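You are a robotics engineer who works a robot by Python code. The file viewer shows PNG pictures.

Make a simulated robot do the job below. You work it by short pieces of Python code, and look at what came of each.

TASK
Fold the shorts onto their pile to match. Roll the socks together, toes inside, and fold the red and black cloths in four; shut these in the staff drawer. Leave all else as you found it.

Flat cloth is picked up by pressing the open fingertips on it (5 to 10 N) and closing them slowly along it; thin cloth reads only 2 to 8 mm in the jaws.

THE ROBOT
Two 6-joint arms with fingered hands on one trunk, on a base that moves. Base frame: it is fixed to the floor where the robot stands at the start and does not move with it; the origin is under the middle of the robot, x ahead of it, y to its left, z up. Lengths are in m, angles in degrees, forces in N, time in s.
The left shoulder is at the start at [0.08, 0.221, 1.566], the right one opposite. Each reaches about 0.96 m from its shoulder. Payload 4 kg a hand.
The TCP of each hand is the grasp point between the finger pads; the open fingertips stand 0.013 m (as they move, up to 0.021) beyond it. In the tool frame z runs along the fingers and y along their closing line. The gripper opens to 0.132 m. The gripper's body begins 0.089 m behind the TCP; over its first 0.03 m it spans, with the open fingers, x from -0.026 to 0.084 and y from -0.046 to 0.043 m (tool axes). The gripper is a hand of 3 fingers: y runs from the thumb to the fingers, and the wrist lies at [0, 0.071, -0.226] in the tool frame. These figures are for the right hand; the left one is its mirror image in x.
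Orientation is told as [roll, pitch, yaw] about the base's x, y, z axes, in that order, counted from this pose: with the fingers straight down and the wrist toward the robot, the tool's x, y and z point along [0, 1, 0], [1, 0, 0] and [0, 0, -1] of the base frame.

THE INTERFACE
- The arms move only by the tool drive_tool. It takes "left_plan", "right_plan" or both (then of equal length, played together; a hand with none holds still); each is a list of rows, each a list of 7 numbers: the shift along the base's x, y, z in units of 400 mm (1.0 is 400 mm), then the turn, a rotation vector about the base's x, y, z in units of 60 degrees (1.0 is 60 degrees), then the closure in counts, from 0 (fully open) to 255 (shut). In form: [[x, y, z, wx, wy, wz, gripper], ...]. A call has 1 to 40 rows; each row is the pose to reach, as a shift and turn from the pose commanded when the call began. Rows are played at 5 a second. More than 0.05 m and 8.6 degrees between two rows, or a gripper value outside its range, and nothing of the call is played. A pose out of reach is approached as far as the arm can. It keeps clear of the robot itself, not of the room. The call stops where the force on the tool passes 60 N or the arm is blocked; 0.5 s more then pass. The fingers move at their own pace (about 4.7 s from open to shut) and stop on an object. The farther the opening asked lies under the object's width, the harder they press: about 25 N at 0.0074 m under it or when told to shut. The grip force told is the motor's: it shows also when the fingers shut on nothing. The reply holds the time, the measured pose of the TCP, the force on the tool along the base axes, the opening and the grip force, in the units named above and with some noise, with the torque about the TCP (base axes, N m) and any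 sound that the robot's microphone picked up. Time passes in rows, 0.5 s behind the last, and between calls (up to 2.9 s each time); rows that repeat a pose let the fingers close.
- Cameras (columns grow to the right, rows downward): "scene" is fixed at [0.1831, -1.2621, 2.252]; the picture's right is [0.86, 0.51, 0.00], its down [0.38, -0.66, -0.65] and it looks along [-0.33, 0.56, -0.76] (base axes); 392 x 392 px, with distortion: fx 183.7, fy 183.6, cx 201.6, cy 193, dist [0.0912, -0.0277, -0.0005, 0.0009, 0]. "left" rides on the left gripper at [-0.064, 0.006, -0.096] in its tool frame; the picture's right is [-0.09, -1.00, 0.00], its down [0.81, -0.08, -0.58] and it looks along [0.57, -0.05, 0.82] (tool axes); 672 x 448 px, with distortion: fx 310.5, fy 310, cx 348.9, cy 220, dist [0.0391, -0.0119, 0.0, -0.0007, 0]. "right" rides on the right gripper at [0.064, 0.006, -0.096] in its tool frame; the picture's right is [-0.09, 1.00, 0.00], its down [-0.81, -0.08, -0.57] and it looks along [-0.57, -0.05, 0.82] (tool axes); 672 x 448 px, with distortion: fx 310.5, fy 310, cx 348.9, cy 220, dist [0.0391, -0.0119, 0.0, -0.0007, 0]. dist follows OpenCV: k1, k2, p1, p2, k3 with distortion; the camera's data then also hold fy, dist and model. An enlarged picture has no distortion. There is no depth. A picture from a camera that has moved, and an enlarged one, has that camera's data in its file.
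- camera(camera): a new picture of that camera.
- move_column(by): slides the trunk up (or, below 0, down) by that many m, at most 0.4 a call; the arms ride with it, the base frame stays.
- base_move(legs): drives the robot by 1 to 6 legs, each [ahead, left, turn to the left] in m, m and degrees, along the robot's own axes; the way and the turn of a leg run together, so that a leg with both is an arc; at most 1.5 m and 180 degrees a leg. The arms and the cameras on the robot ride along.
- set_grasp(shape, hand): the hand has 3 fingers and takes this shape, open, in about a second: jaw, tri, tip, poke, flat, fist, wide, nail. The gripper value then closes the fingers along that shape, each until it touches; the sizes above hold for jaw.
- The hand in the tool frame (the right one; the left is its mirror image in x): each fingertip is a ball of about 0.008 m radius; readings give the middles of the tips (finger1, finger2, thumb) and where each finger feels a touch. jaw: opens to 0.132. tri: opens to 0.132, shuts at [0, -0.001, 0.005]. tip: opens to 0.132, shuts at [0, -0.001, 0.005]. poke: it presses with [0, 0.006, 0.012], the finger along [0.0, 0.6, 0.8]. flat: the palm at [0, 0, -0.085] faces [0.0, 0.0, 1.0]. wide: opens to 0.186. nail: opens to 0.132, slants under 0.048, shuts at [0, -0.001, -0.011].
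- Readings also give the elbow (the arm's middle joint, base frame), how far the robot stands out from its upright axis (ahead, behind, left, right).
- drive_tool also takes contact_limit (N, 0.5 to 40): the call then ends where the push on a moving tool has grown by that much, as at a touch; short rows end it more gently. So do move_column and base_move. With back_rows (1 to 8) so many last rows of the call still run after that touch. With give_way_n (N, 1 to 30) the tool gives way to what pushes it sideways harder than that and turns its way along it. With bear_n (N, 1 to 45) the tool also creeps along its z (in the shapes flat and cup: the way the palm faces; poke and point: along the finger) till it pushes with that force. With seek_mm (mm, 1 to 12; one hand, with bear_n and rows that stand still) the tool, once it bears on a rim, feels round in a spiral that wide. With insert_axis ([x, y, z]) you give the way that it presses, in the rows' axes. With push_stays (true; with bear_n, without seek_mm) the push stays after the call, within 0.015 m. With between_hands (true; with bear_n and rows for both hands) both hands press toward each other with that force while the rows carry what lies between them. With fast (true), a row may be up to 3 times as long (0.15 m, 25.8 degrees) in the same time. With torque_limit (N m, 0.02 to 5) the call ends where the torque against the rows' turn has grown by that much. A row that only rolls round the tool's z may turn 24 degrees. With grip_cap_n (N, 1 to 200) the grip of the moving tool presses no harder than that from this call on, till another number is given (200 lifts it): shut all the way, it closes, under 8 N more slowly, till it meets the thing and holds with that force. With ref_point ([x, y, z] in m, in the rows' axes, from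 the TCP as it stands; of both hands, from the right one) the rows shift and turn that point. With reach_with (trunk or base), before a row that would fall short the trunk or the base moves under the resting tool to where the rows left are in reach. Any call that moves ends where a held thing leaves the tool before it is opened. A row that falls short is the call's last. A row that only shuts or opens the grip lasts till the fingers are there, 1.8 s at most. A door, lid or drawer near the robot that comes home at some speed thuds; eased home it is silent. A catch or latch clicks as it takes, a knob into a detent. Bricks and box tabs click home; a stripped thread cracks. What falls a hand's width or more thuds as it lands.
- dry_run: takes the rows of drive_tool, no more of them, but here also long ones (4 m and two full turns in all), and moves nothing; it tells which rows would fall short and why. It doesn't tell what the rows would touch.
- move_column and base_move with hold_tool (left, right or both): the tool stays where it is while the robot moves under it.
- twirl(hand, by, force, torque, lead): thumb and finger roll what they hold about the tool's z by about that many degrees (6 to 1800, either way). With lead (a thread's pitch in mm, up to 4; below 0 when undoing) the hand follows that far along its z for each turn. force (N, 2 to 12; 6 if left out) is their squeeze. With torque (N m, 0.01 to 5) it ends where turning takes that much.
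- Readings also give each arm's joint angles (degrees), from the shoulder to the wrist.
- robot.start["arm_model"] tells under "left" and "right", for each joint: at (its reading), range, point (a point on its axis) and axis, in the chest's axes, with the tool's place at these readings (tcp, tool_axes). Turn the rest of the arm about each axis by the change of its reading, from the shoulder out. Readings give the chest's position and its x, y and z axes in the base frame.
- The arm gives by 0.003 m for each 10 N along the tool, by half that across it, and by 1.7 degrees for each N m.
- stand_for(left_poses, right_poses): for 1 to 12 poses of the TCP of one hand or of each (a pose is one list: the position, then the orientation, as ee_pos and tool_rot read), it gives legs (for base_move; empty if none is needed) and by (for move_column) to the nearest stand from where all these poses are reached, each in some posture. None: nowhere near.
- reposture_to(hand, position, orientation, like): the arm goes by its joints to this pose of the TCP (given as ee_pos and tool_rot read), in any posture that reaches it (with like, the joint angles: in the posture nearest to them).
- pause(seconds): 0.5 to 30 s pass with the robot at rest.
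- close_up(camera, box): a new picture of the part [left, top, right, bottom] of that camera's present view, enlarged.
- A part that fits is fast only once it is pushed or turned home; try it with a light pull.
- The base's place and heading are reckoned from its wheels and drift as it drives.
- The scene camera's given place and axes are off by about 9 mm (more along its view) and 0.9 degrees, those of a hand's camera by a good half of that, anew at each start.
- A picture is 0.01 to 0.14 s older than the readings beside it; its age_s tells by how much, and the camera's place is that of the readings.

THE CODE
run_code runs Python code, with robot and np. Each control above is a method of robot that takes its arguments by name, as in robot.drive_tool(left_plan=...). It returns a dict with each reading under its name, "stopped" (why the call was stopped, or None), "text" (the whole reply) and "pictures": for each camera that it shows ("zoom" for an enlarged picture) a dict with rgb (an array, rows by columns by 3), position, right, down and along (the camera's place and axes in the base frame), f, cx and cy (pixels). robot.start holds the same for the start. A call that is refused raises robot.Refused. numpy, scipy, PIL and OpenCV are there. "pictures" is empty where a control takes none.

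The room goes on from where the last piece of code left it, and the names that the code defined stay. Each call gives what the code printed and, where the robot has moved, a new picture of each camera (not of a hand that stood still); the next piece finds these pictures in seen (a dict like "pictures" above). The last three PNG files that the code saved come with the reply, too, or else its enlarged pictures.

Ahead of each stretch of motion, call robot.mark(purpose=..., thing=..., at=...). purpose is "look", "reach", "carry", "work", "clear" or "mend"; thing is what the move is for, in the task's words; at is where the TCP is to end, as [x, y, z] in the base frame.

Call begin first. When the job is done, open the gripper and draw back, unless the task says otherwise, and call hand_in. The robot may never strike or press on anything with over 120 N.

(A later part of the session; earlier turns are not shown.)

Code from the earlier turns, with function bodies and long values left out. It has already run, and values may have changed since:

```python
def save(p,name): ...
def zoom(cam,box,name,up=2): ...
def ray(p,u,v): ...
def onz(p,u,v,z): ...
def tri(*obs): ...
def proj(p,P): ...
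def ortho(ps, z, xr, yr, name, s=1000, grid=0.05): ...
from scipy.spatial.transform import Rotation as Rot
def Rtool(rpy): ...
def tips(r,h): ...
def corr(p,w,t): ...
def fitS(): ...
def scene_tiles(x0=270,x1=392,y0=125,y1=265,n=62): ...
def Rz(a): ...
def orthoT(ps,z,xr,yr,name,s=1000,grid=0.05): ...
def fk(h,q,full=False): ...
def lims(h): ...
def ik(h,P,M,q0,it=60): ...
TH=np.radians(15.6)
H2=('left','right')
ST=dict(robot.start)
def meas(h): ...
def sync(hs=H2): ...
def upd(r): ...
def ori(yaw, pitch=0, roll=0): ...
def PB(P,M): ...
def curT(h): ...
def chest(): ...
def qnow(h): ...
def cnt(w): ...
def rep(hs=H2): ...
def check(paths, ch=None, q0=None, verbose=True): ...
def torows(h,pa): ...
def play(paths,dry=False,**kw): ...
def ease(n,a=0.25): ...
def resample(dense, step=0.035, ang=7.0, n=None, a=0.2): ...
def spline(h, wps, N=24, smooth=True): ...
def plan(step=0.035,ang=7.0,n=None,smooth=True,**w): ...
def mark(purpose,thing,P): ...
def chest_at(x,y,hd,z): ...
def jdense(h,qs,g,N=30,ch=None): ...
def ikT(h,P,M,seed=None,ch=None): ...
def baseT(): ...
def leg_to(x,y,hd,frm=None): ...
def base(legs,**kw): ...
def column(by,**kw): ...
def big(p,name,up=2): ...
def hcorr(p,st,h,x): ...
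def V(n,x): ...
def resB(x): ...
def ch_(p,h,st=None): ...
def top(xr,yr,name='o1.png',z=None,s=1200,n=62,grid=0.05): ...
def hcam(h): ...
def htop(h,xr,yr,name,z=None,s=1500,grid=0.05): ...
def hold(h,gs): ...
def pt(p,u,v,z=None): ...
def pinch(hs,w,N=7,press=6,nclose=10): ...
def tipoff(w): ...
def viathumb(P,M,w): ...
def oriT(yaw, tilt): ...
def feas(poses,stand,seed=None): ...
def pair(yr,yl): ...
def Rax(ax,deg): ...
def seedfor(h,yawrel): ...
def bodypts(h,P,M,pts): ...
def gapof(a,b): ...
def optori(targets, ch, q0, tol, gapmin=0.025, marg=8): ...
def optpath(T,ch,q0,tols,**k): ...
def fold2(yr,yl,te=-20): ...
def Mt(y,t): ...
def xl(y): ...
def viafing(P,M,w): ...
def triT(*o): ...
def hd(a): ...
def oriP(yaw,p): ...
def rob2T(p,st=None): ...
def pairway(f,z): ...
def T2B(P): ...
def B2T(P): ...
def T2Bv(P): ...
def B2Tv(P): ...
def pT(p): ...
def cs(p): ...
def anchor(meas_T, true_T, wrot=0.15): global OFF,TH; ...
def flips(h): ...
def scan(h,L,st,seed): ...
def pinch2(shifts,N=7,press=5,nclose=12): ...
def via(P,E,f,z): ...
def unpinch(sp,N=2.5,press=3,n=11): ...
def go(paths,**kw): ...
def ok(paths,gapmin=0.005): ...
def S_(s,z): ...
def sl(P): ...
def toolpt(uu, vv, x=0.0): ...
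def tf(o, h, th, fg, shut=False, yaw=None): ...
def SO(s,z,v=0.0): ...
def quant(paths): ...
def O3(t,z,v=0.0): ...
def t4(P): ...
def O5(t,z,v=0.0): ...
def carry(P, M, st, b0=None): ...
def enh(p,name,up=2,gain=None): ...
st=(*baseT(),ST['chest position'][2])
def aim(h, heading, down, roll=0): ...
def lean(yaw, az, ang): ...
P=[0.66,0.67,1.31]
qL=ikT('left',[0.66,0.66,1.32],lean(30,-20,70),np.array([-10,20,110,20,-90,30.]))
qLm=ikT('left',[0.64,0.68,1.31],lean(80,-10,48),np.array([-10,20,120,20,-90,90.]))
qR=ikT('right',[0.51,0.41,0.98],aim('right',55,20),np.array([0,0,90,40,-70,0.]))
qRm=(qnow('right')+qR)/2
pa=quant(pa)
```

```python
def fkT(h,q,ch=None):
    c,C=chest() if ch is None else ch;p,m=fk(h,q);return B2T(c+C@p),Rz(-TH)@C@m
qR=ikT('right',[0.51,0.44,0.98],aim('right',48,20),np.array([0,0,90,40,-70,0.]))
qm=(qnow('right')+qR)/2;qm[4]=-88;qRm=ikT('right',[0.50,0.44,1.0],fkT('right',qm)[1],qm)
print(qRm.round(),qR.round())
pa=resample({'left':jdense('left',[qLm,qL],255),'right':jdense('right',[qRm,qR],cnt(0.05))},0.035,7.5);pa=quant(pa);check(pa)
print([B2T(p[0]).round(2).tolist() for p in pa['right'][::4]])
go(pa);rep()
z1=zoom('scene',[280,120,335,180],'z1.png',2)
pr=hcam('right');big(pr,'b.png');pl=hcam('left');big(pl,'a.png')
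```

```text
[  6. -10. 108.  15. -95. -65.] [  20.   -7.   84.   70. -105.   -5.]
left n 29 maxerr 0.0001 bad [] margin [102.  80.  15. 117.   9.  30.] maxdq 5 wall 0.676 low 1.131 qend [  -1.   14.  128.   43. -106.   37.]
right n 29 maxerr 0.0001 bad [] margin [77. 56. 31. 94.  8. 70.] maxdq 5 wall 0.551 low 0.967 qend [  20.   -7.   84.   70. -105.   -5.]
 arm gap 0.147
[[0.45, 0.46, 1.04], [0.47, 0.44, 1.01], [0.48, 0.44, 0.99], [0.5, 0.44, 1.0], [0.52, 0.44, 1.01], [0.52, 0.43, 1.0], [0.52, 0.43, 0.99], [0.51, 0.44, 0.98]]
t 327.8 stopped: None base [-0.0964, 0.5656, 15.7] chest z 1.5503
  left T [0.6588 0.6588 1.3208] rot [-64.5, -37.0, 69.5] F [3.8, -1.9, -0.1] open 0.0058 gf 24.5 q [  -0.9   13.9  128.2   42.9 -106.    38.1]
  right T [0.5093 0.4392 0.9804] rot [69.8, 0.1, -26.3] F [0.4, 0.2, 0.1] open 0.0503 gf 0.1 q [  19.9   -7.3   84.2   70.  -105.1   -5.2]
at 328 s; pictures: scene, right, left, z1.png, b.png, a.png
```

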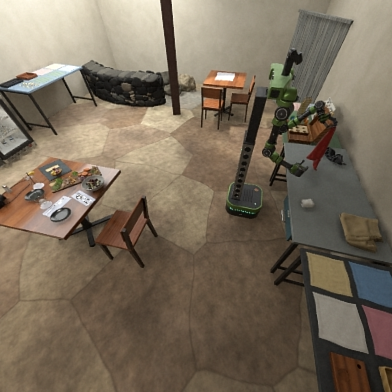

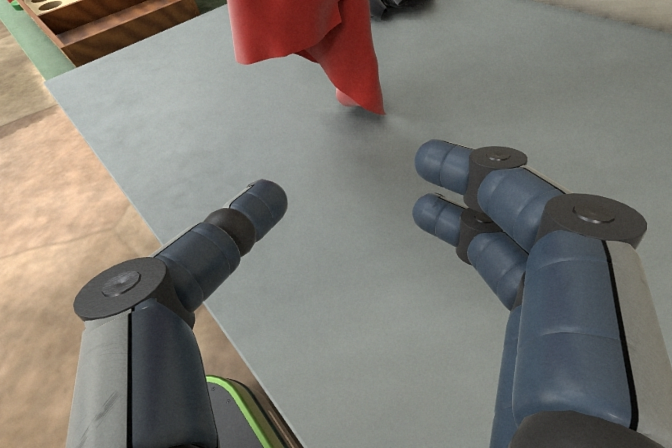

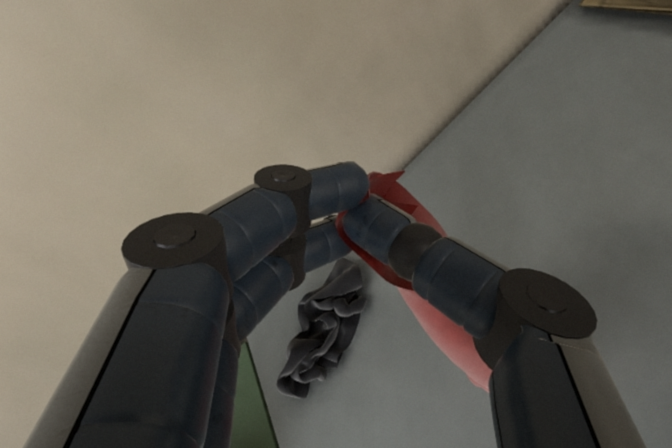

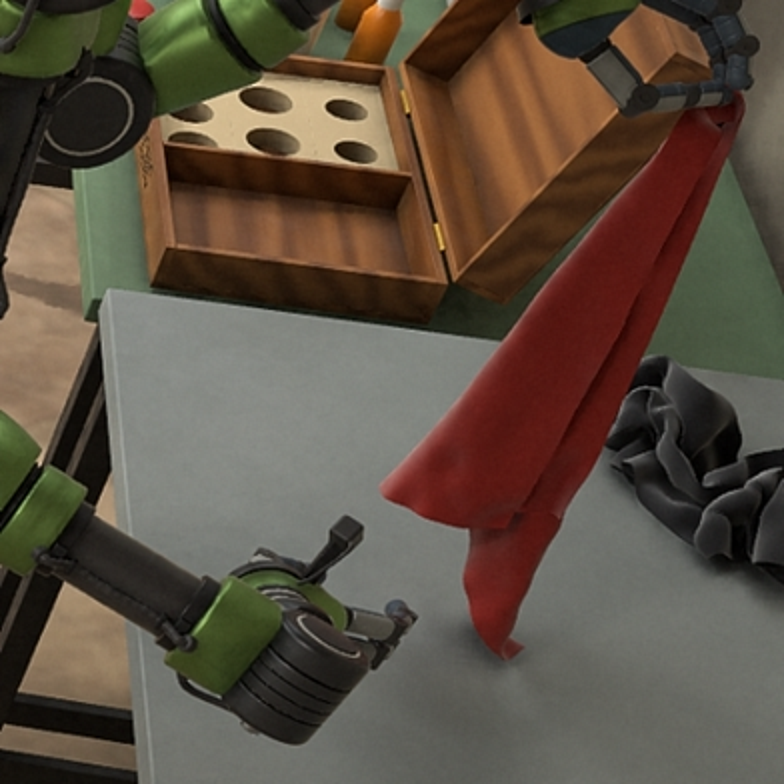

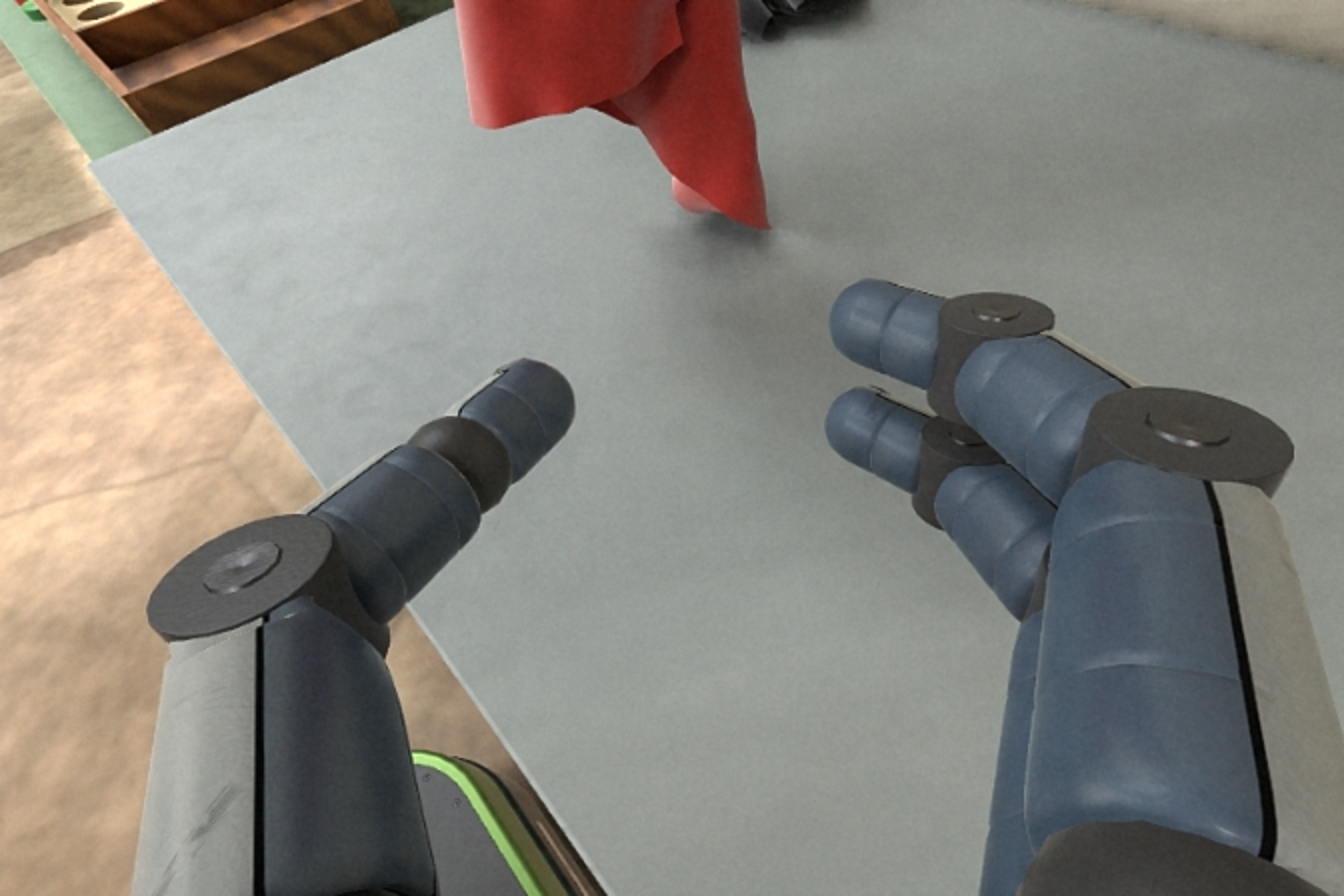

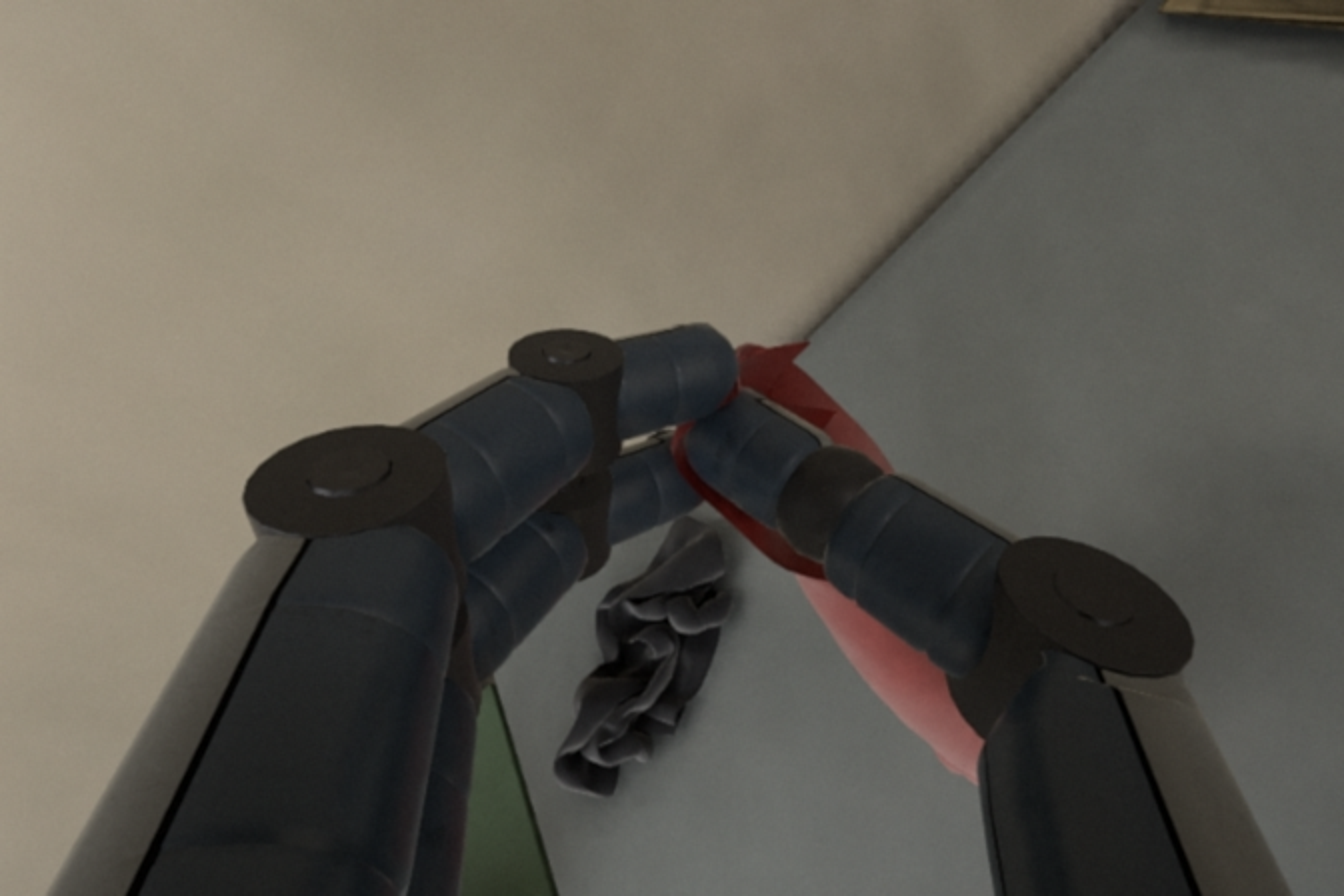

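```python
z1=zoom('scene',[303,143,325,165],'z1.png',2);zs=cs(z1);enh(z1,'z1.png',gain=1.5)
zr=ch_(zoom('right',[220,0,410,126],'b.png',2),'right');enh(zr,'b.png',gain=1.1)
z2=zoom('scene',[312,122,340,150],'z2.png',2);enh(z2,'z2.png',gain=1.6)
```

```text
at 328 s; pictures: z1.png, b.png, z2.png
```

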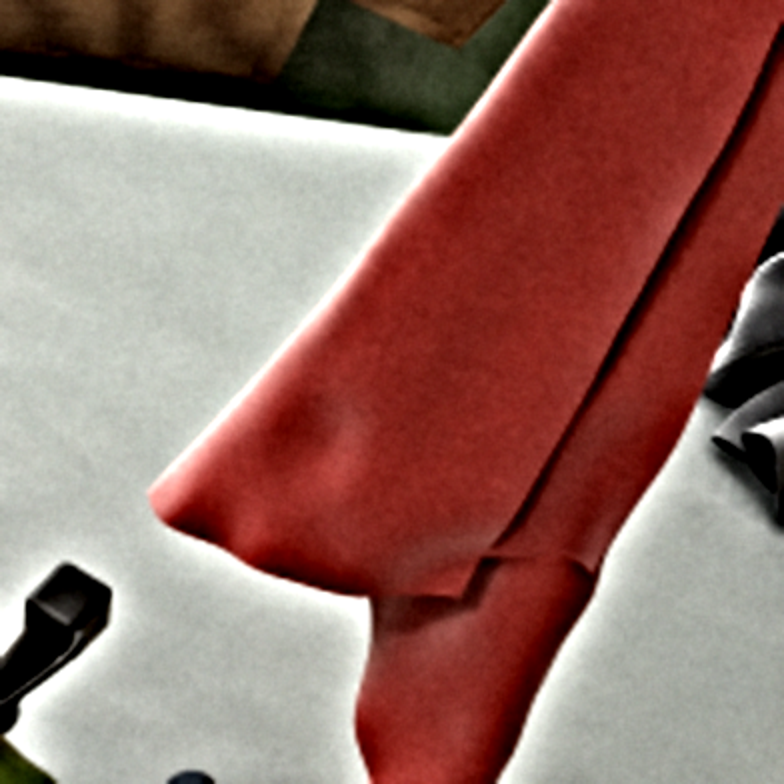

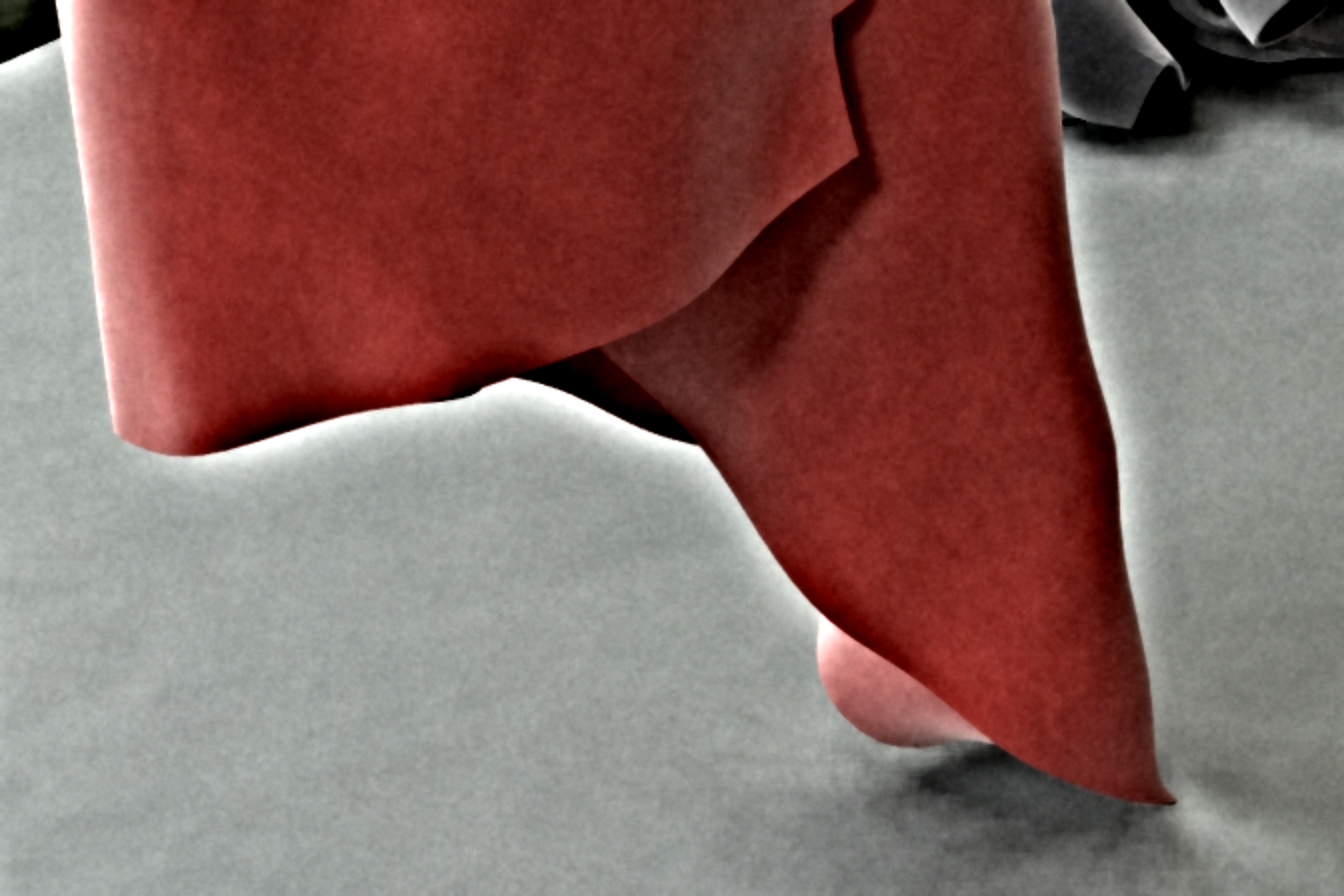

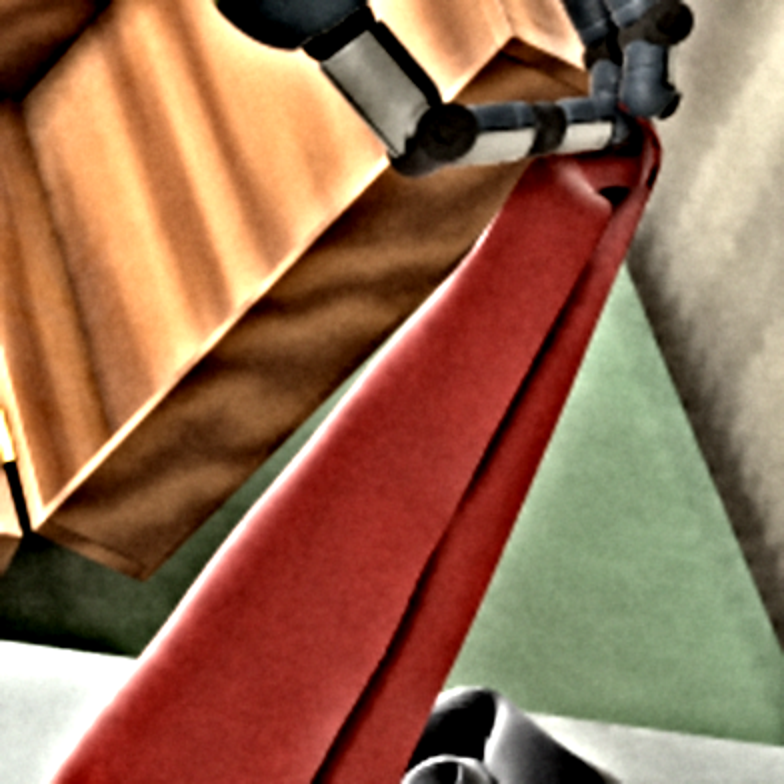

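```python
for n,(a,b) in {'K2':((463,596),(858,155)),'edge up':((485,553),(835,17)),'left fold':((155,510),(135,445)),'mid':((370,595),(690,300))}.items():
    X,e=triT((zs,*a),(zr,*b));print(n,X,e)
print('tip',pt(zr,1175,802,0.803),pt(zr,900,745,0.806))
K2=triT((zs,463,596),(zr,858,155))[0]
for hh in (100,115,130,145):
  print(hh,[(dn,rl,scan('right',[(K2,aim('right',hh,dn,rl))],st,np.array([0,0,90,40,-70,-120.]))[0]) for dn in (10,25,40) for rl in (180,150,210)])
```

```text
K2 [0.6703 0.6262 0.9381] [0.0011, 0.0011]
edge up [0.6714 0.6298 0.9536] [0.0016, 0.0016]
left fold [0.5832 0.6818 0.9181] [0.0017, 0.0017]
mid [0.6477 0.6384 0.9247] [0.001, 0.001]
tip [0.7285 0.6204 0.803 ] [0.7044 0.6717 0.806 ]
100 [(10, 180, -251), (10, 150, -371), (10, 210, -40), (25, 180, -202), (25, 150, -367), (25, 210, -14), (40, 180, -135), (40, 150, -331), (40, 210, 23)]
115 [(10, 180, -256), (10, 150, -379), (10, 210, -84), (25, 180, -223), (25, 150, -368), (25, 210, -44), (40, 180, -207), (40, 150, -357), (40, 210, -22)]
130 [(10, 180, -256), (10, 150, -371), (10, 210, -112), (25, 180, -245), (25, 150, -353), (25, 210, -80), (40, 180, -251), (40, 150, -369), (40, 210, -82)]
145 [(10, 180, -269), (10, 150, -362), (10, 210, -146), (25, 180, -264), (25, 150, -372), (25, 210, -108), (40, 180, -260), (40, 150, -360), (40, 210, -130)]
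at 328 s; pictures: none, as the robot has not moved
```

```python
q0=qnow('left')
for P in ([0.66,0.66,1.32],[0.62,0.62,1.33],[0.60,0.56,1.33]):
  print(P)
  for an in (70,80,90):
    print(an,[(d,scan('left',[(P,lean(30-d*f,-20-d*f,70+(an-70)*f)) for f in (0.3,0.6,1)],st,q0)[-1]) for d in (30,45,60,75,90)])
for P in ([0.60,0.60,0.95],[0.56,0.56,0.96],[0.64,0.62,0.95]):
  print(P,[(hh,dn,scan('right',[(P,aim('right',hh,dn,0))],st,qnow('right'))[0]) for hh in (55,65,75,85) for dn in (0,15)])
```

```text
[0.66, 0.66, 1.32]
70 [(30, -40), (45, -91), (60, -143), (75, -188), (90, -206)]
80 [(30, 0), (45, -52), (60, -109), (75, -161), (90, -185)]
90 [(30, 8), (45, -17), (60, -80), (75, -138), (90, -166)]
[0.62, 0.62, 1.33]
70 [(30, -37), (45, -86), (60, -139), (75, -191), (90, -234)]
80 [(30, 2), (45, -44), (60, -102), (75, -159), (90, -209)]
90 [(30, 10), (45, -6), (60, -68), (75, -132), (90, -188)]
[0.6, 0.56, 1.33]
70 [(30, -14), (45, -62), (60, -113), (75, -166), (90, -214)]
80 [(30, 7), (45, -17), (60, -74), (75, -132), (90, -186)]
90 [(30, 16), (45, 4), (60, -38), (75, -102), (90, -163)]
[0.6, 0.6, 0.95] [(55, 0, -3), (55, 15, 29), (65, 0, -27), (65, 15, 20), (75, 0, -50), (75, 15, -9), (85, 0, -77), (85, 15, -36)]
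[0.56, 0.56, 0.96] [(55, 0, 19), (55, 15, 23), (65, 0, 12), (65, 15, 14), (75, 0, -21), (75, 15, 7), (85, 0, -38), (85, 15, 7)]
[0.64, 0.62, 0.95] [(55, 0, -27), (55, 15, 32), (65, 0, -49), (65, 15, -12), (75, 0, -74), (75, 15, -36), (85, 0, -103), (85, 15, -63)]
at 328 s; pictures: none, as the robot has not moved
```

```python
ML=lean(-14,-48,88)
pa=plan(left=[([0.585,0.57,1.345],ML,255)],right=[([0.535,0.41,0.985],aim('right',66,12),cnt(0.05))],step=0.02,ang=5);check(pa)
print(scan('right',[([0.555,0.48,0.98],aim('right',72,12)),([0.57,0.56,0.98],aim('right',75,12))],st,qnow('right')))
```

```text
left n 10 maxerr 0.0001 bad [] margin [104.  73.  16. 111.  10. 137.] maxdq 4 wall 0.672 low 1.118 qend [  -3.    7.  131.   53. -103.    2.]
right n 10 maxerr 0.0364 bad [5, 6, 7, 8, 9] margin [ 84.  60.  55.  94.   0. 148.] maxdq 3 wall 0.584 low 0.966 qend [  23.   12.   57.   64. -115.  -24.]
 arm gap 0.313
[-9, 5]
at 328 s; pictures: none, as the robot has not moved
```

```python
go(plan(left=[([0.59,0.575,1.345],ML,255)],step=0.015,ang=4.5));rep(['left'])
z1=zoom('scene',[296,128,336,176],'z1.png',2)
pr=hcam('right');big(pr,'b.png')
```

```text
t 330.5 stopped: None base [-0.0964, 0.5656, 15.7] chest z 1.5503
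  left T [0.589  0.5744 1.3461] rot [-86.5, -55.9, 54.7] F [4.2, -0.9, 1.1] open 0.0058 gf 24.8 q [  -2.6    7.5  130.6   53.8 -103.6    1.9]
at 331 s; pictures: scene, left, z1.png, b.png
```

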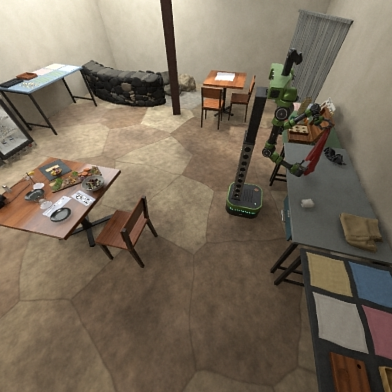

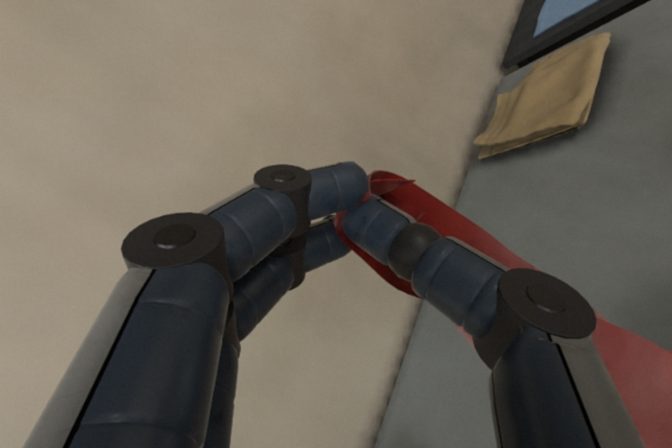

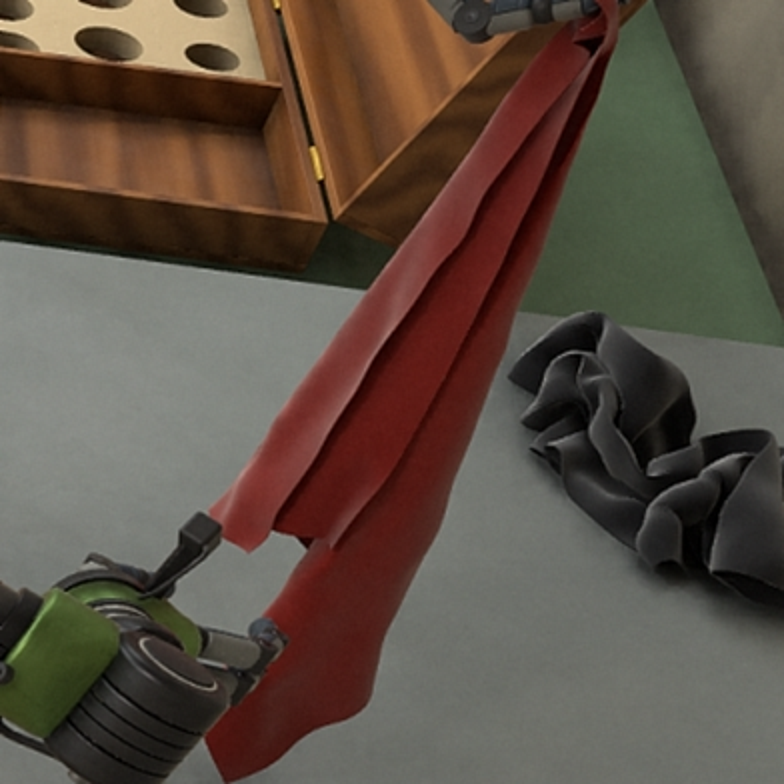

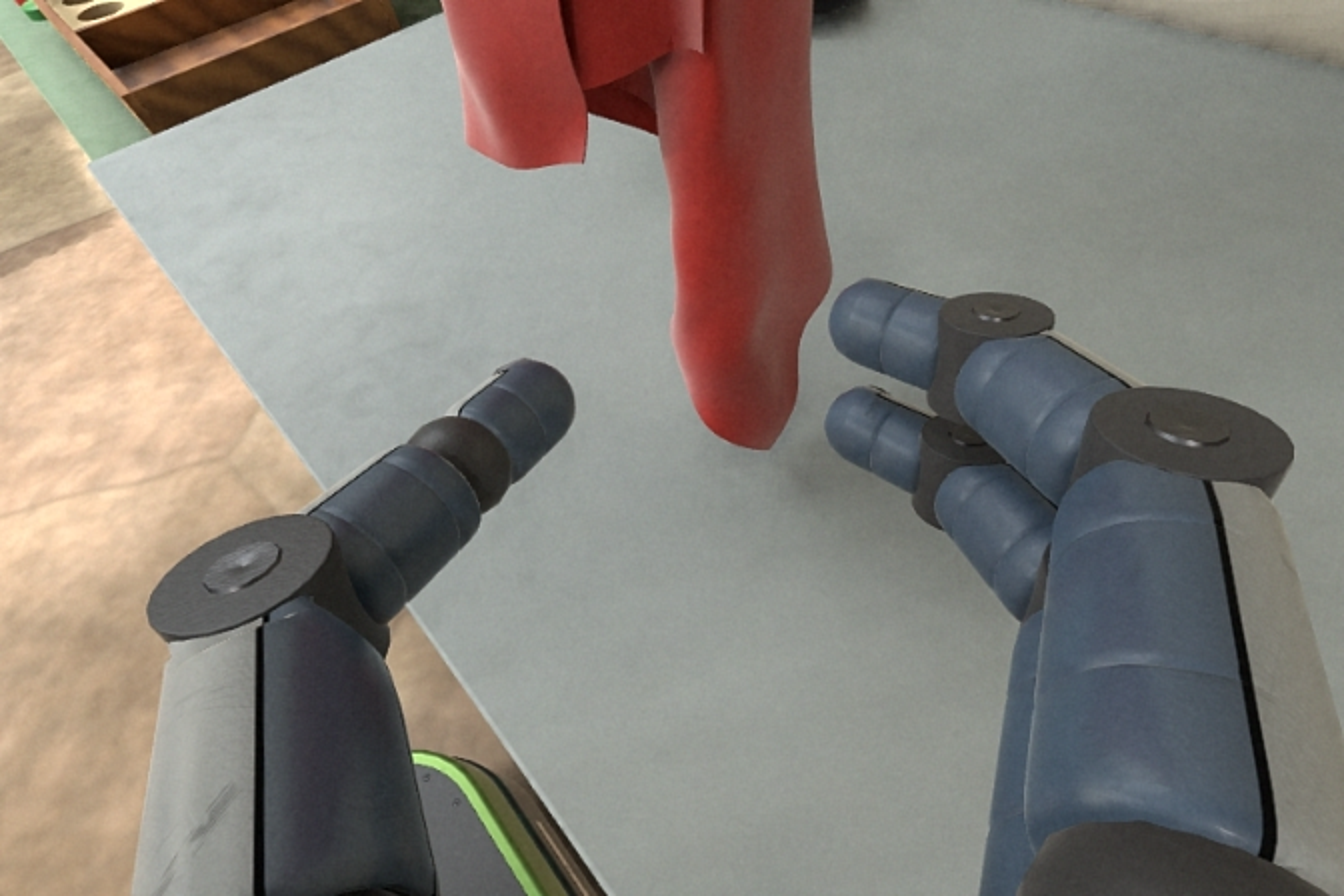

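```python
z1=zoom('scene',[300,146,322,168],'z1.png',2);zs=cs(z1)
zr=ch_(zoom('right',[210,0,420,140],'b.png',2),'right')
```

```text
at 334 s; pictures: z1.png, b.png
```

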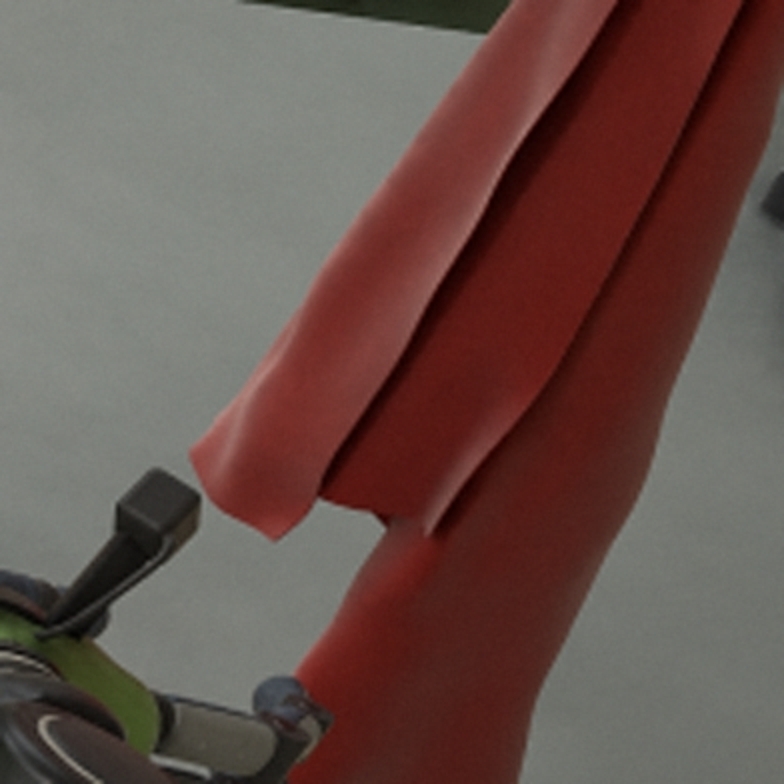

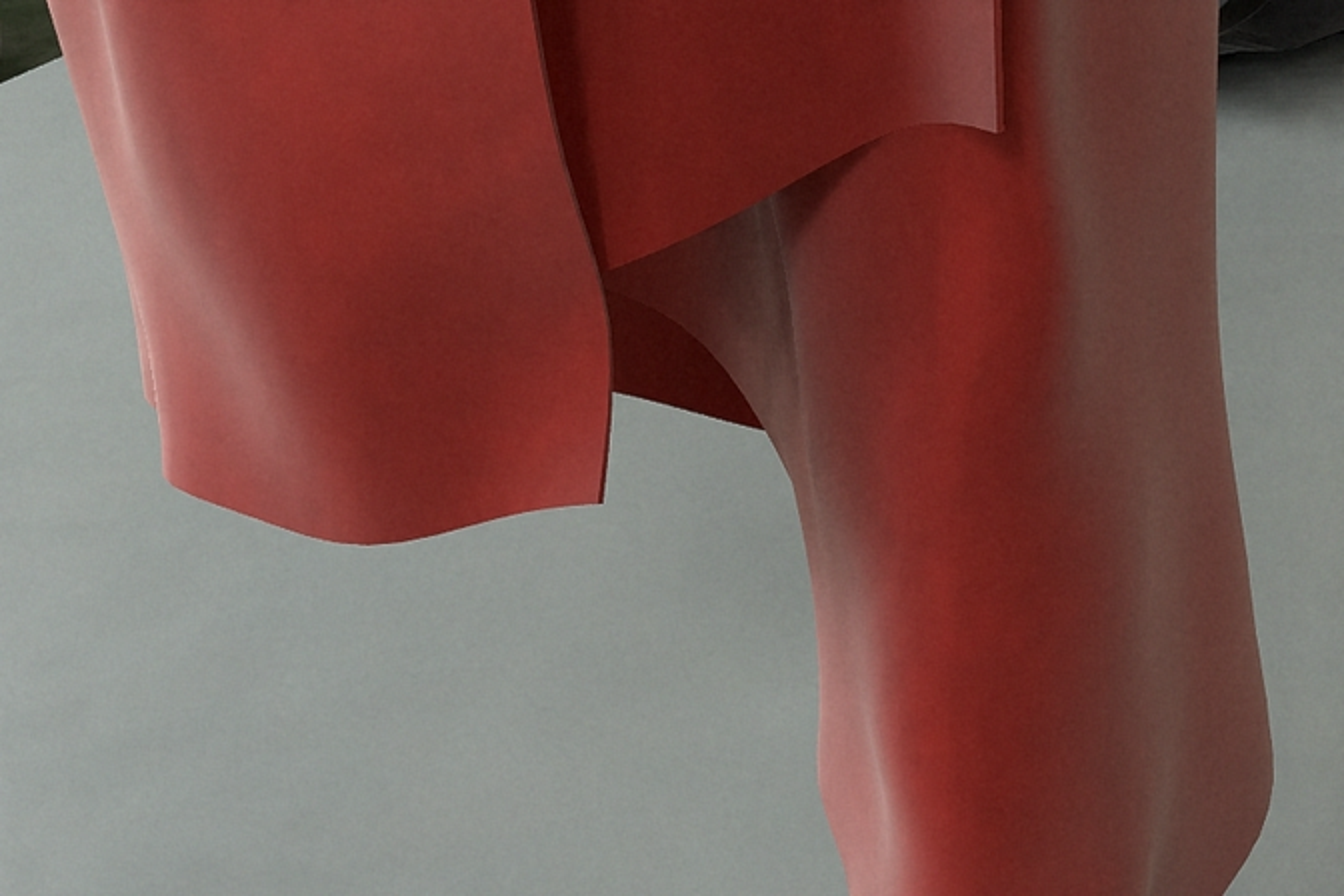

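```python
for n,(a,b) in {'K2':((276,541),(602,503)),'K4':((427,537),(1000,132)),'left':((191,458),(150,400)),'K2 up':((322,485),(608,300))}.items():
    X,e=triT((zs,*a),(zr,*b));print(n,X,e)
K2=triT((zs,276,541),(zr,602,503))[0]
for zz in (K2[2]-0.004,K2[2]-0.008,K2[2]-0.012): print(zz.round(3),pt(zr,370,545,zz),pt(zr,170,483,zz),pt(zs,245,525,zz),pt(zs,212,500,zz))
K4=triT((zs,427,537),(zr,1000,132))[0]
for zz in (K4[2]-0.005,K4[2]-0.012): print('flank2',pt(zr,900,130,zz),pt(zr,610,268,zz-0.01),pt(zs,385,517,zz),pt(zs,320,497,zz-0.01))
```

```text
K2 [0.5556 0.5298 0.973 ] [0.0021, 0.0021]
K4 [0.5901 0.5105 0.9969] [0.0021, 0.0021]
left [0.5286 0.557  0.9837] [0.0007, 0.0007]
K2 up [0.5689 0.5463 0.9827] [0.0049, 0.0049]
0.969 [0.5396 0.5446 0.969 ] [0.5329 0.5703 0.969 ] [0.5494 0.5453 0.969 ] [0.5402 0.5564 0.969 ]
0.965 [0.5425 0.551  0.965 ] [0.5356 0.5777 0.965 ] [0.5516 0.5509 0.965 ] [0.5424 0.5621 0.965 ]
0.961 [0.5455 0.5574 0.961 ] [0.5383 0.5851 0.961 ] [0.5538 0.5565 0.961 ] [0.5446 0.5677 0.961 ]
flank2 [0.5912 0.5226 0.9919] [0.5717 0.5434 0.9819] [0.5818 0.5286 0.9919] [0.5681 0.5485 0.9819]
flank2 [0.6023 0.5351 0.9849] [0.5801 0.556  0.9749] [0.5859 0.5385 0.9849] [0.5721 0.5585 0.9749]
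at 334 s; pictures: none, as the robot has not moved
```

```python
for dn in (5,12,20):
  print(dn,[(hh,scan('right',[([0.583,0.47,1.018],aim('right',hh-8,dn)),([0.587,0.53,1.016],aim('right',hh,dn))],st,qnow('right'))) for hh in (65,70,75,80)])
```

```text
5 [(65, [6, 6]), (70, [2, 2]), (75, [-8, -1]), (80, [-25, -10])]
12 [(65, [7, 7]), (70, [2, 3]), (75, [-6, 0]), (80, [-24, -16])]
20 [(65, [7, 7]), (70, [2, 3]), (75, [-6, -1]), (80, [-25, -18])]
at 334 s; pictures: none, as the robot has not moved
```

```python
for dn in (0,12):
 for rl in (-15,-25,-35):
  print(dn,rl,[(hh,scan('right',[([0.585,0.47,1.018],aim('right',hh-8,dn,rl)),([0.588,0.53,1.016],aim('right',hh,dn,rl))],st,qnow('right'))) for hh in (70,75,80,85)])
```

```text
0 -15 [(70, [5, 6]), (75, [2, 3]), (80, [-2, 2]), (85, [-10, -8])]
0 -25 [(70, [9, 10]), (75, [5, 7]), (80, [2, 4]), (85, [0, 5])]
0 -35 [(70, [12, 13]), (75, [9, 10]), (80, [6, 8]), (85, [4, 6])]
12 -15 [(70, [5, 5]), (75, [1, 2]), (80, [-9, 0]), (85, [-23, -10])]
12 -25 [(70, [7, 8]), (75, [3, 5]), (80, [0, 2]), (85, [-9, 0])]
12 -35 [(70, [10, 11]), (75, [6, 8]), (80, [3, 5]), (85, [1, 3])]
at 334 s; pictures: none, as the robot has not moved
```

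```python
mark('reach','red cloth (second corner)',[0.588,0.531,1.016])
pa=quant(plan(right=[([0.555,0.445,1.005],aim('right',58,10,-18),cnt(0.034)),([0.590,0.476,1.017],aim('right',69,3,-30),cnt(0.028))],step=0.02,ang=6));check(pa);go(pa)
rep(['right']);print([B2T(t).round(4) for t in tips(ST,'right')])
z1=zoom('scene',[300,143,324,167],'z1.png',2);zs=cs(z1)
pr=hcam('right');big(pr,'b.png')
```

```text
right n 9 maxerr 0.0000 bad [] margin [ 88.  60.  55.  94.   6. 123.] maxdq 6 wall 0.636 low 0.977 qend [  12.   16.   57.   60. -108.  -49.]
t 336.4 stopped: None base [-0.0964, 0.5656, 15.7] chest z 1.5503
  right T [0.5891 0.4752 1.0173] rot [86.6, -29.6, -3.8] F [-1.4, -0.2, -0.8] open 0.0266 gf 0.0 q [  12.4   15.    58.6   60.4 -108.8  -48.5]
[array([0.6038, 0.4776, 1.0381]), array([0.6147, 0.4719, 1.0169]), array([0.5712, 0.4848, 1.006 ])]
at 337 s; pictures: scene, right, z1.png, b.png
```

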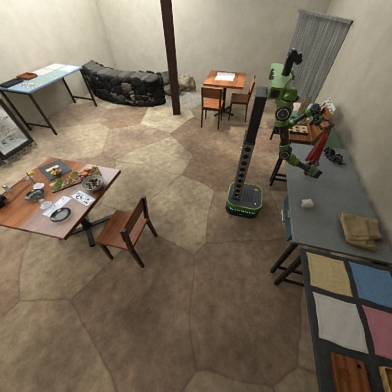

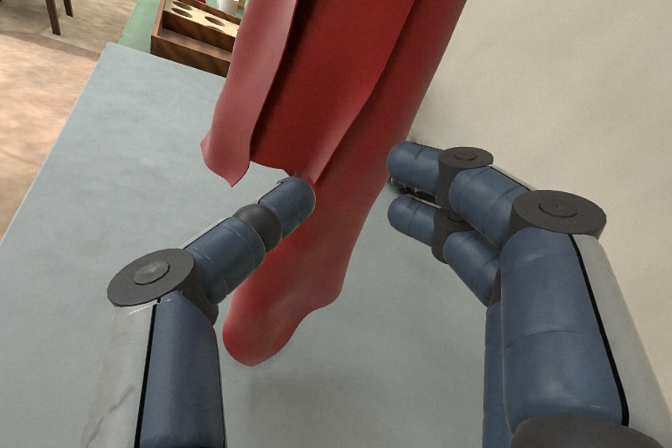

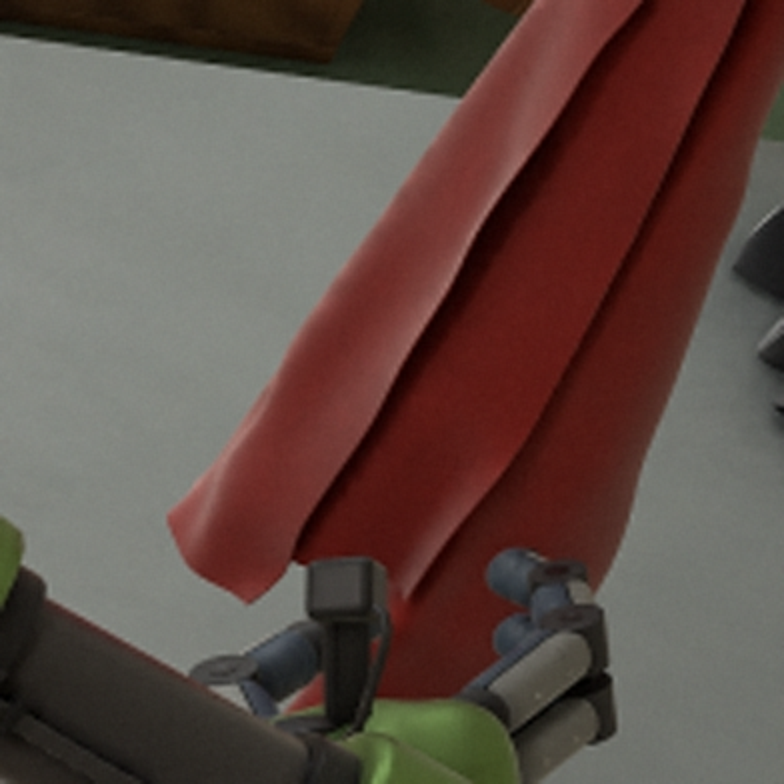

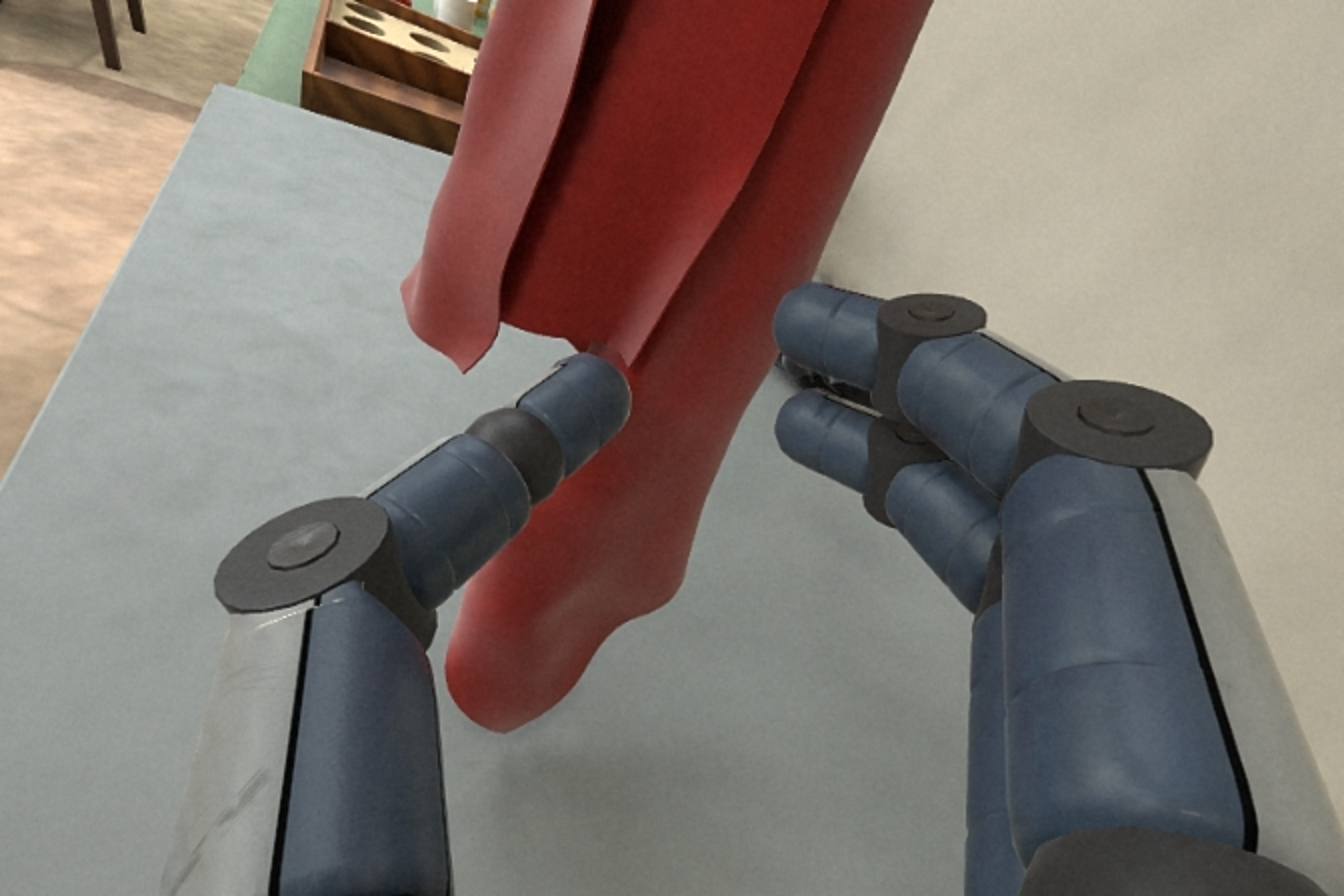

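```python
print('K4',triT((zr,1000,132),(pr,630/2,367/2)),triT((zs,403,602),(pr,630/2,367/2)))
print('K2',triT((zr,602,503),(pr,465/2,373/2)),triT((zs,247,604),(pr,465/2,373/2)))
print('kink4',triT((zs,512,462),(pr,742/2,190/2)),'kink2',triT((zs,296,555),(pr,500/2,320/2)))
```

```text
K4 (array([0.5899, 0.5087, 0.9958]), [0.0002, 0.0002]) (array([0.5998, 0.5299, 0.9833]), [0.0015, 0.0015])
K2 (array([0.5564, 0.5295, 0.9708]), [0.0001, 0.0001]) (array([0.5562, 0.5317, 0.9718]), [0.002, 0.002])
kink4 (array([0.6121, 0.5375, 1.0379]), [0.0014, 0.0014]) kink2 (array([0.5648, 0.5405, 0.986 ]), [0.0033, 0.0033])
at 337 s; pictures: none, as the robot has not moved
```

```python
pa=plan(right=[([0.593,0.505,1.015],aim('right',73,3,-30),None),([0.591,0.533,1.012],aim('right',76,3,-30),None)],step=0.012,ang=5);check(pa);go(pa)
rep(['right']);print([B2T(t).round(4) for t in tips(ST,'right')])
pr=hcam('right');big(pr,'b.png')
```

```text
right n 6 maxerr 0.0001 bad [] margin [ 96.  82.  48. 104.   7. 120.] maxdq 2 wall 0.656 low 0.974 qend [   5.   20.   50.   60. -106.  -52.]
t 338.9 stopped: None base [-0.0964, 0.5656, 15.7] chest z 1.5503
  right T [0.5904 0.532  1.0122] rot [86.6, -29.7, 3.1] F [-1.2, 0.3, -0.8] open 0.0266 gf 0.1 q [   5.    19.6   51.    59.7 -106.7  -51.1]
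[array([0.6047, 0.5361, 1.033 ]), array([0.6162, 0.5318, 1.0118]), array([0.5715, 0.5394, 1.0009])]
at 339 s; pictures: scene, right, b.png
```

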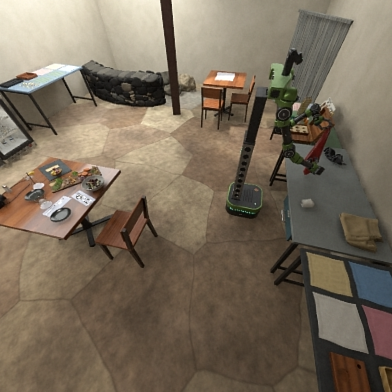

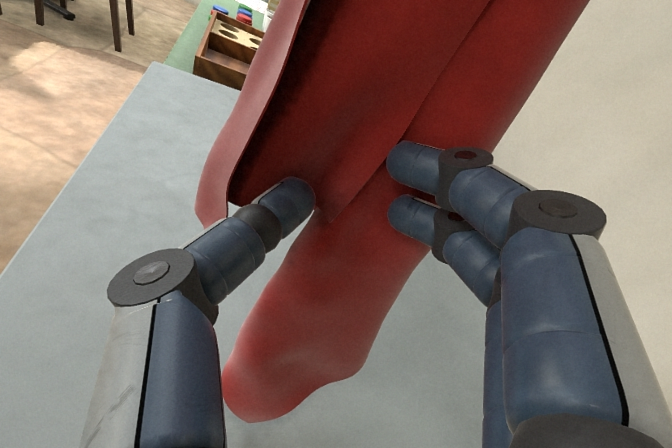

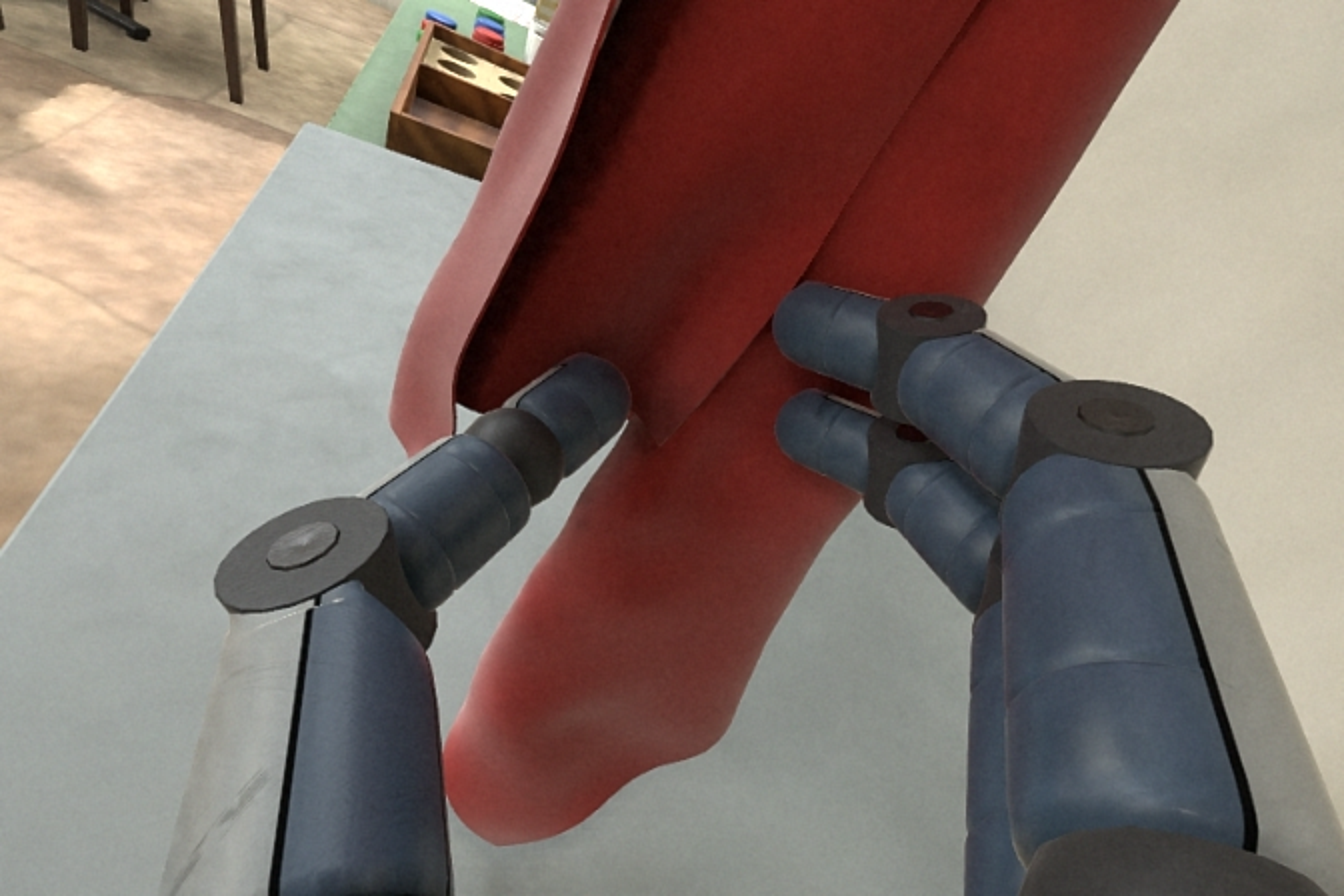

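```python
z1=zoom('scene',[304,146,322,164],'z1.png',2);zs=cs(z1);enh(z1,'z1.png',gain=1.5)
zr=ch_(zoom('right',[240,110,450,250],'b.png',2),'right');enh(zr,'b.png',gain=1.5)
pl=hcam('left');big(pl,'a.png')
```

```text
at 339 s; pictures: z1.png, b.png, a.png
```

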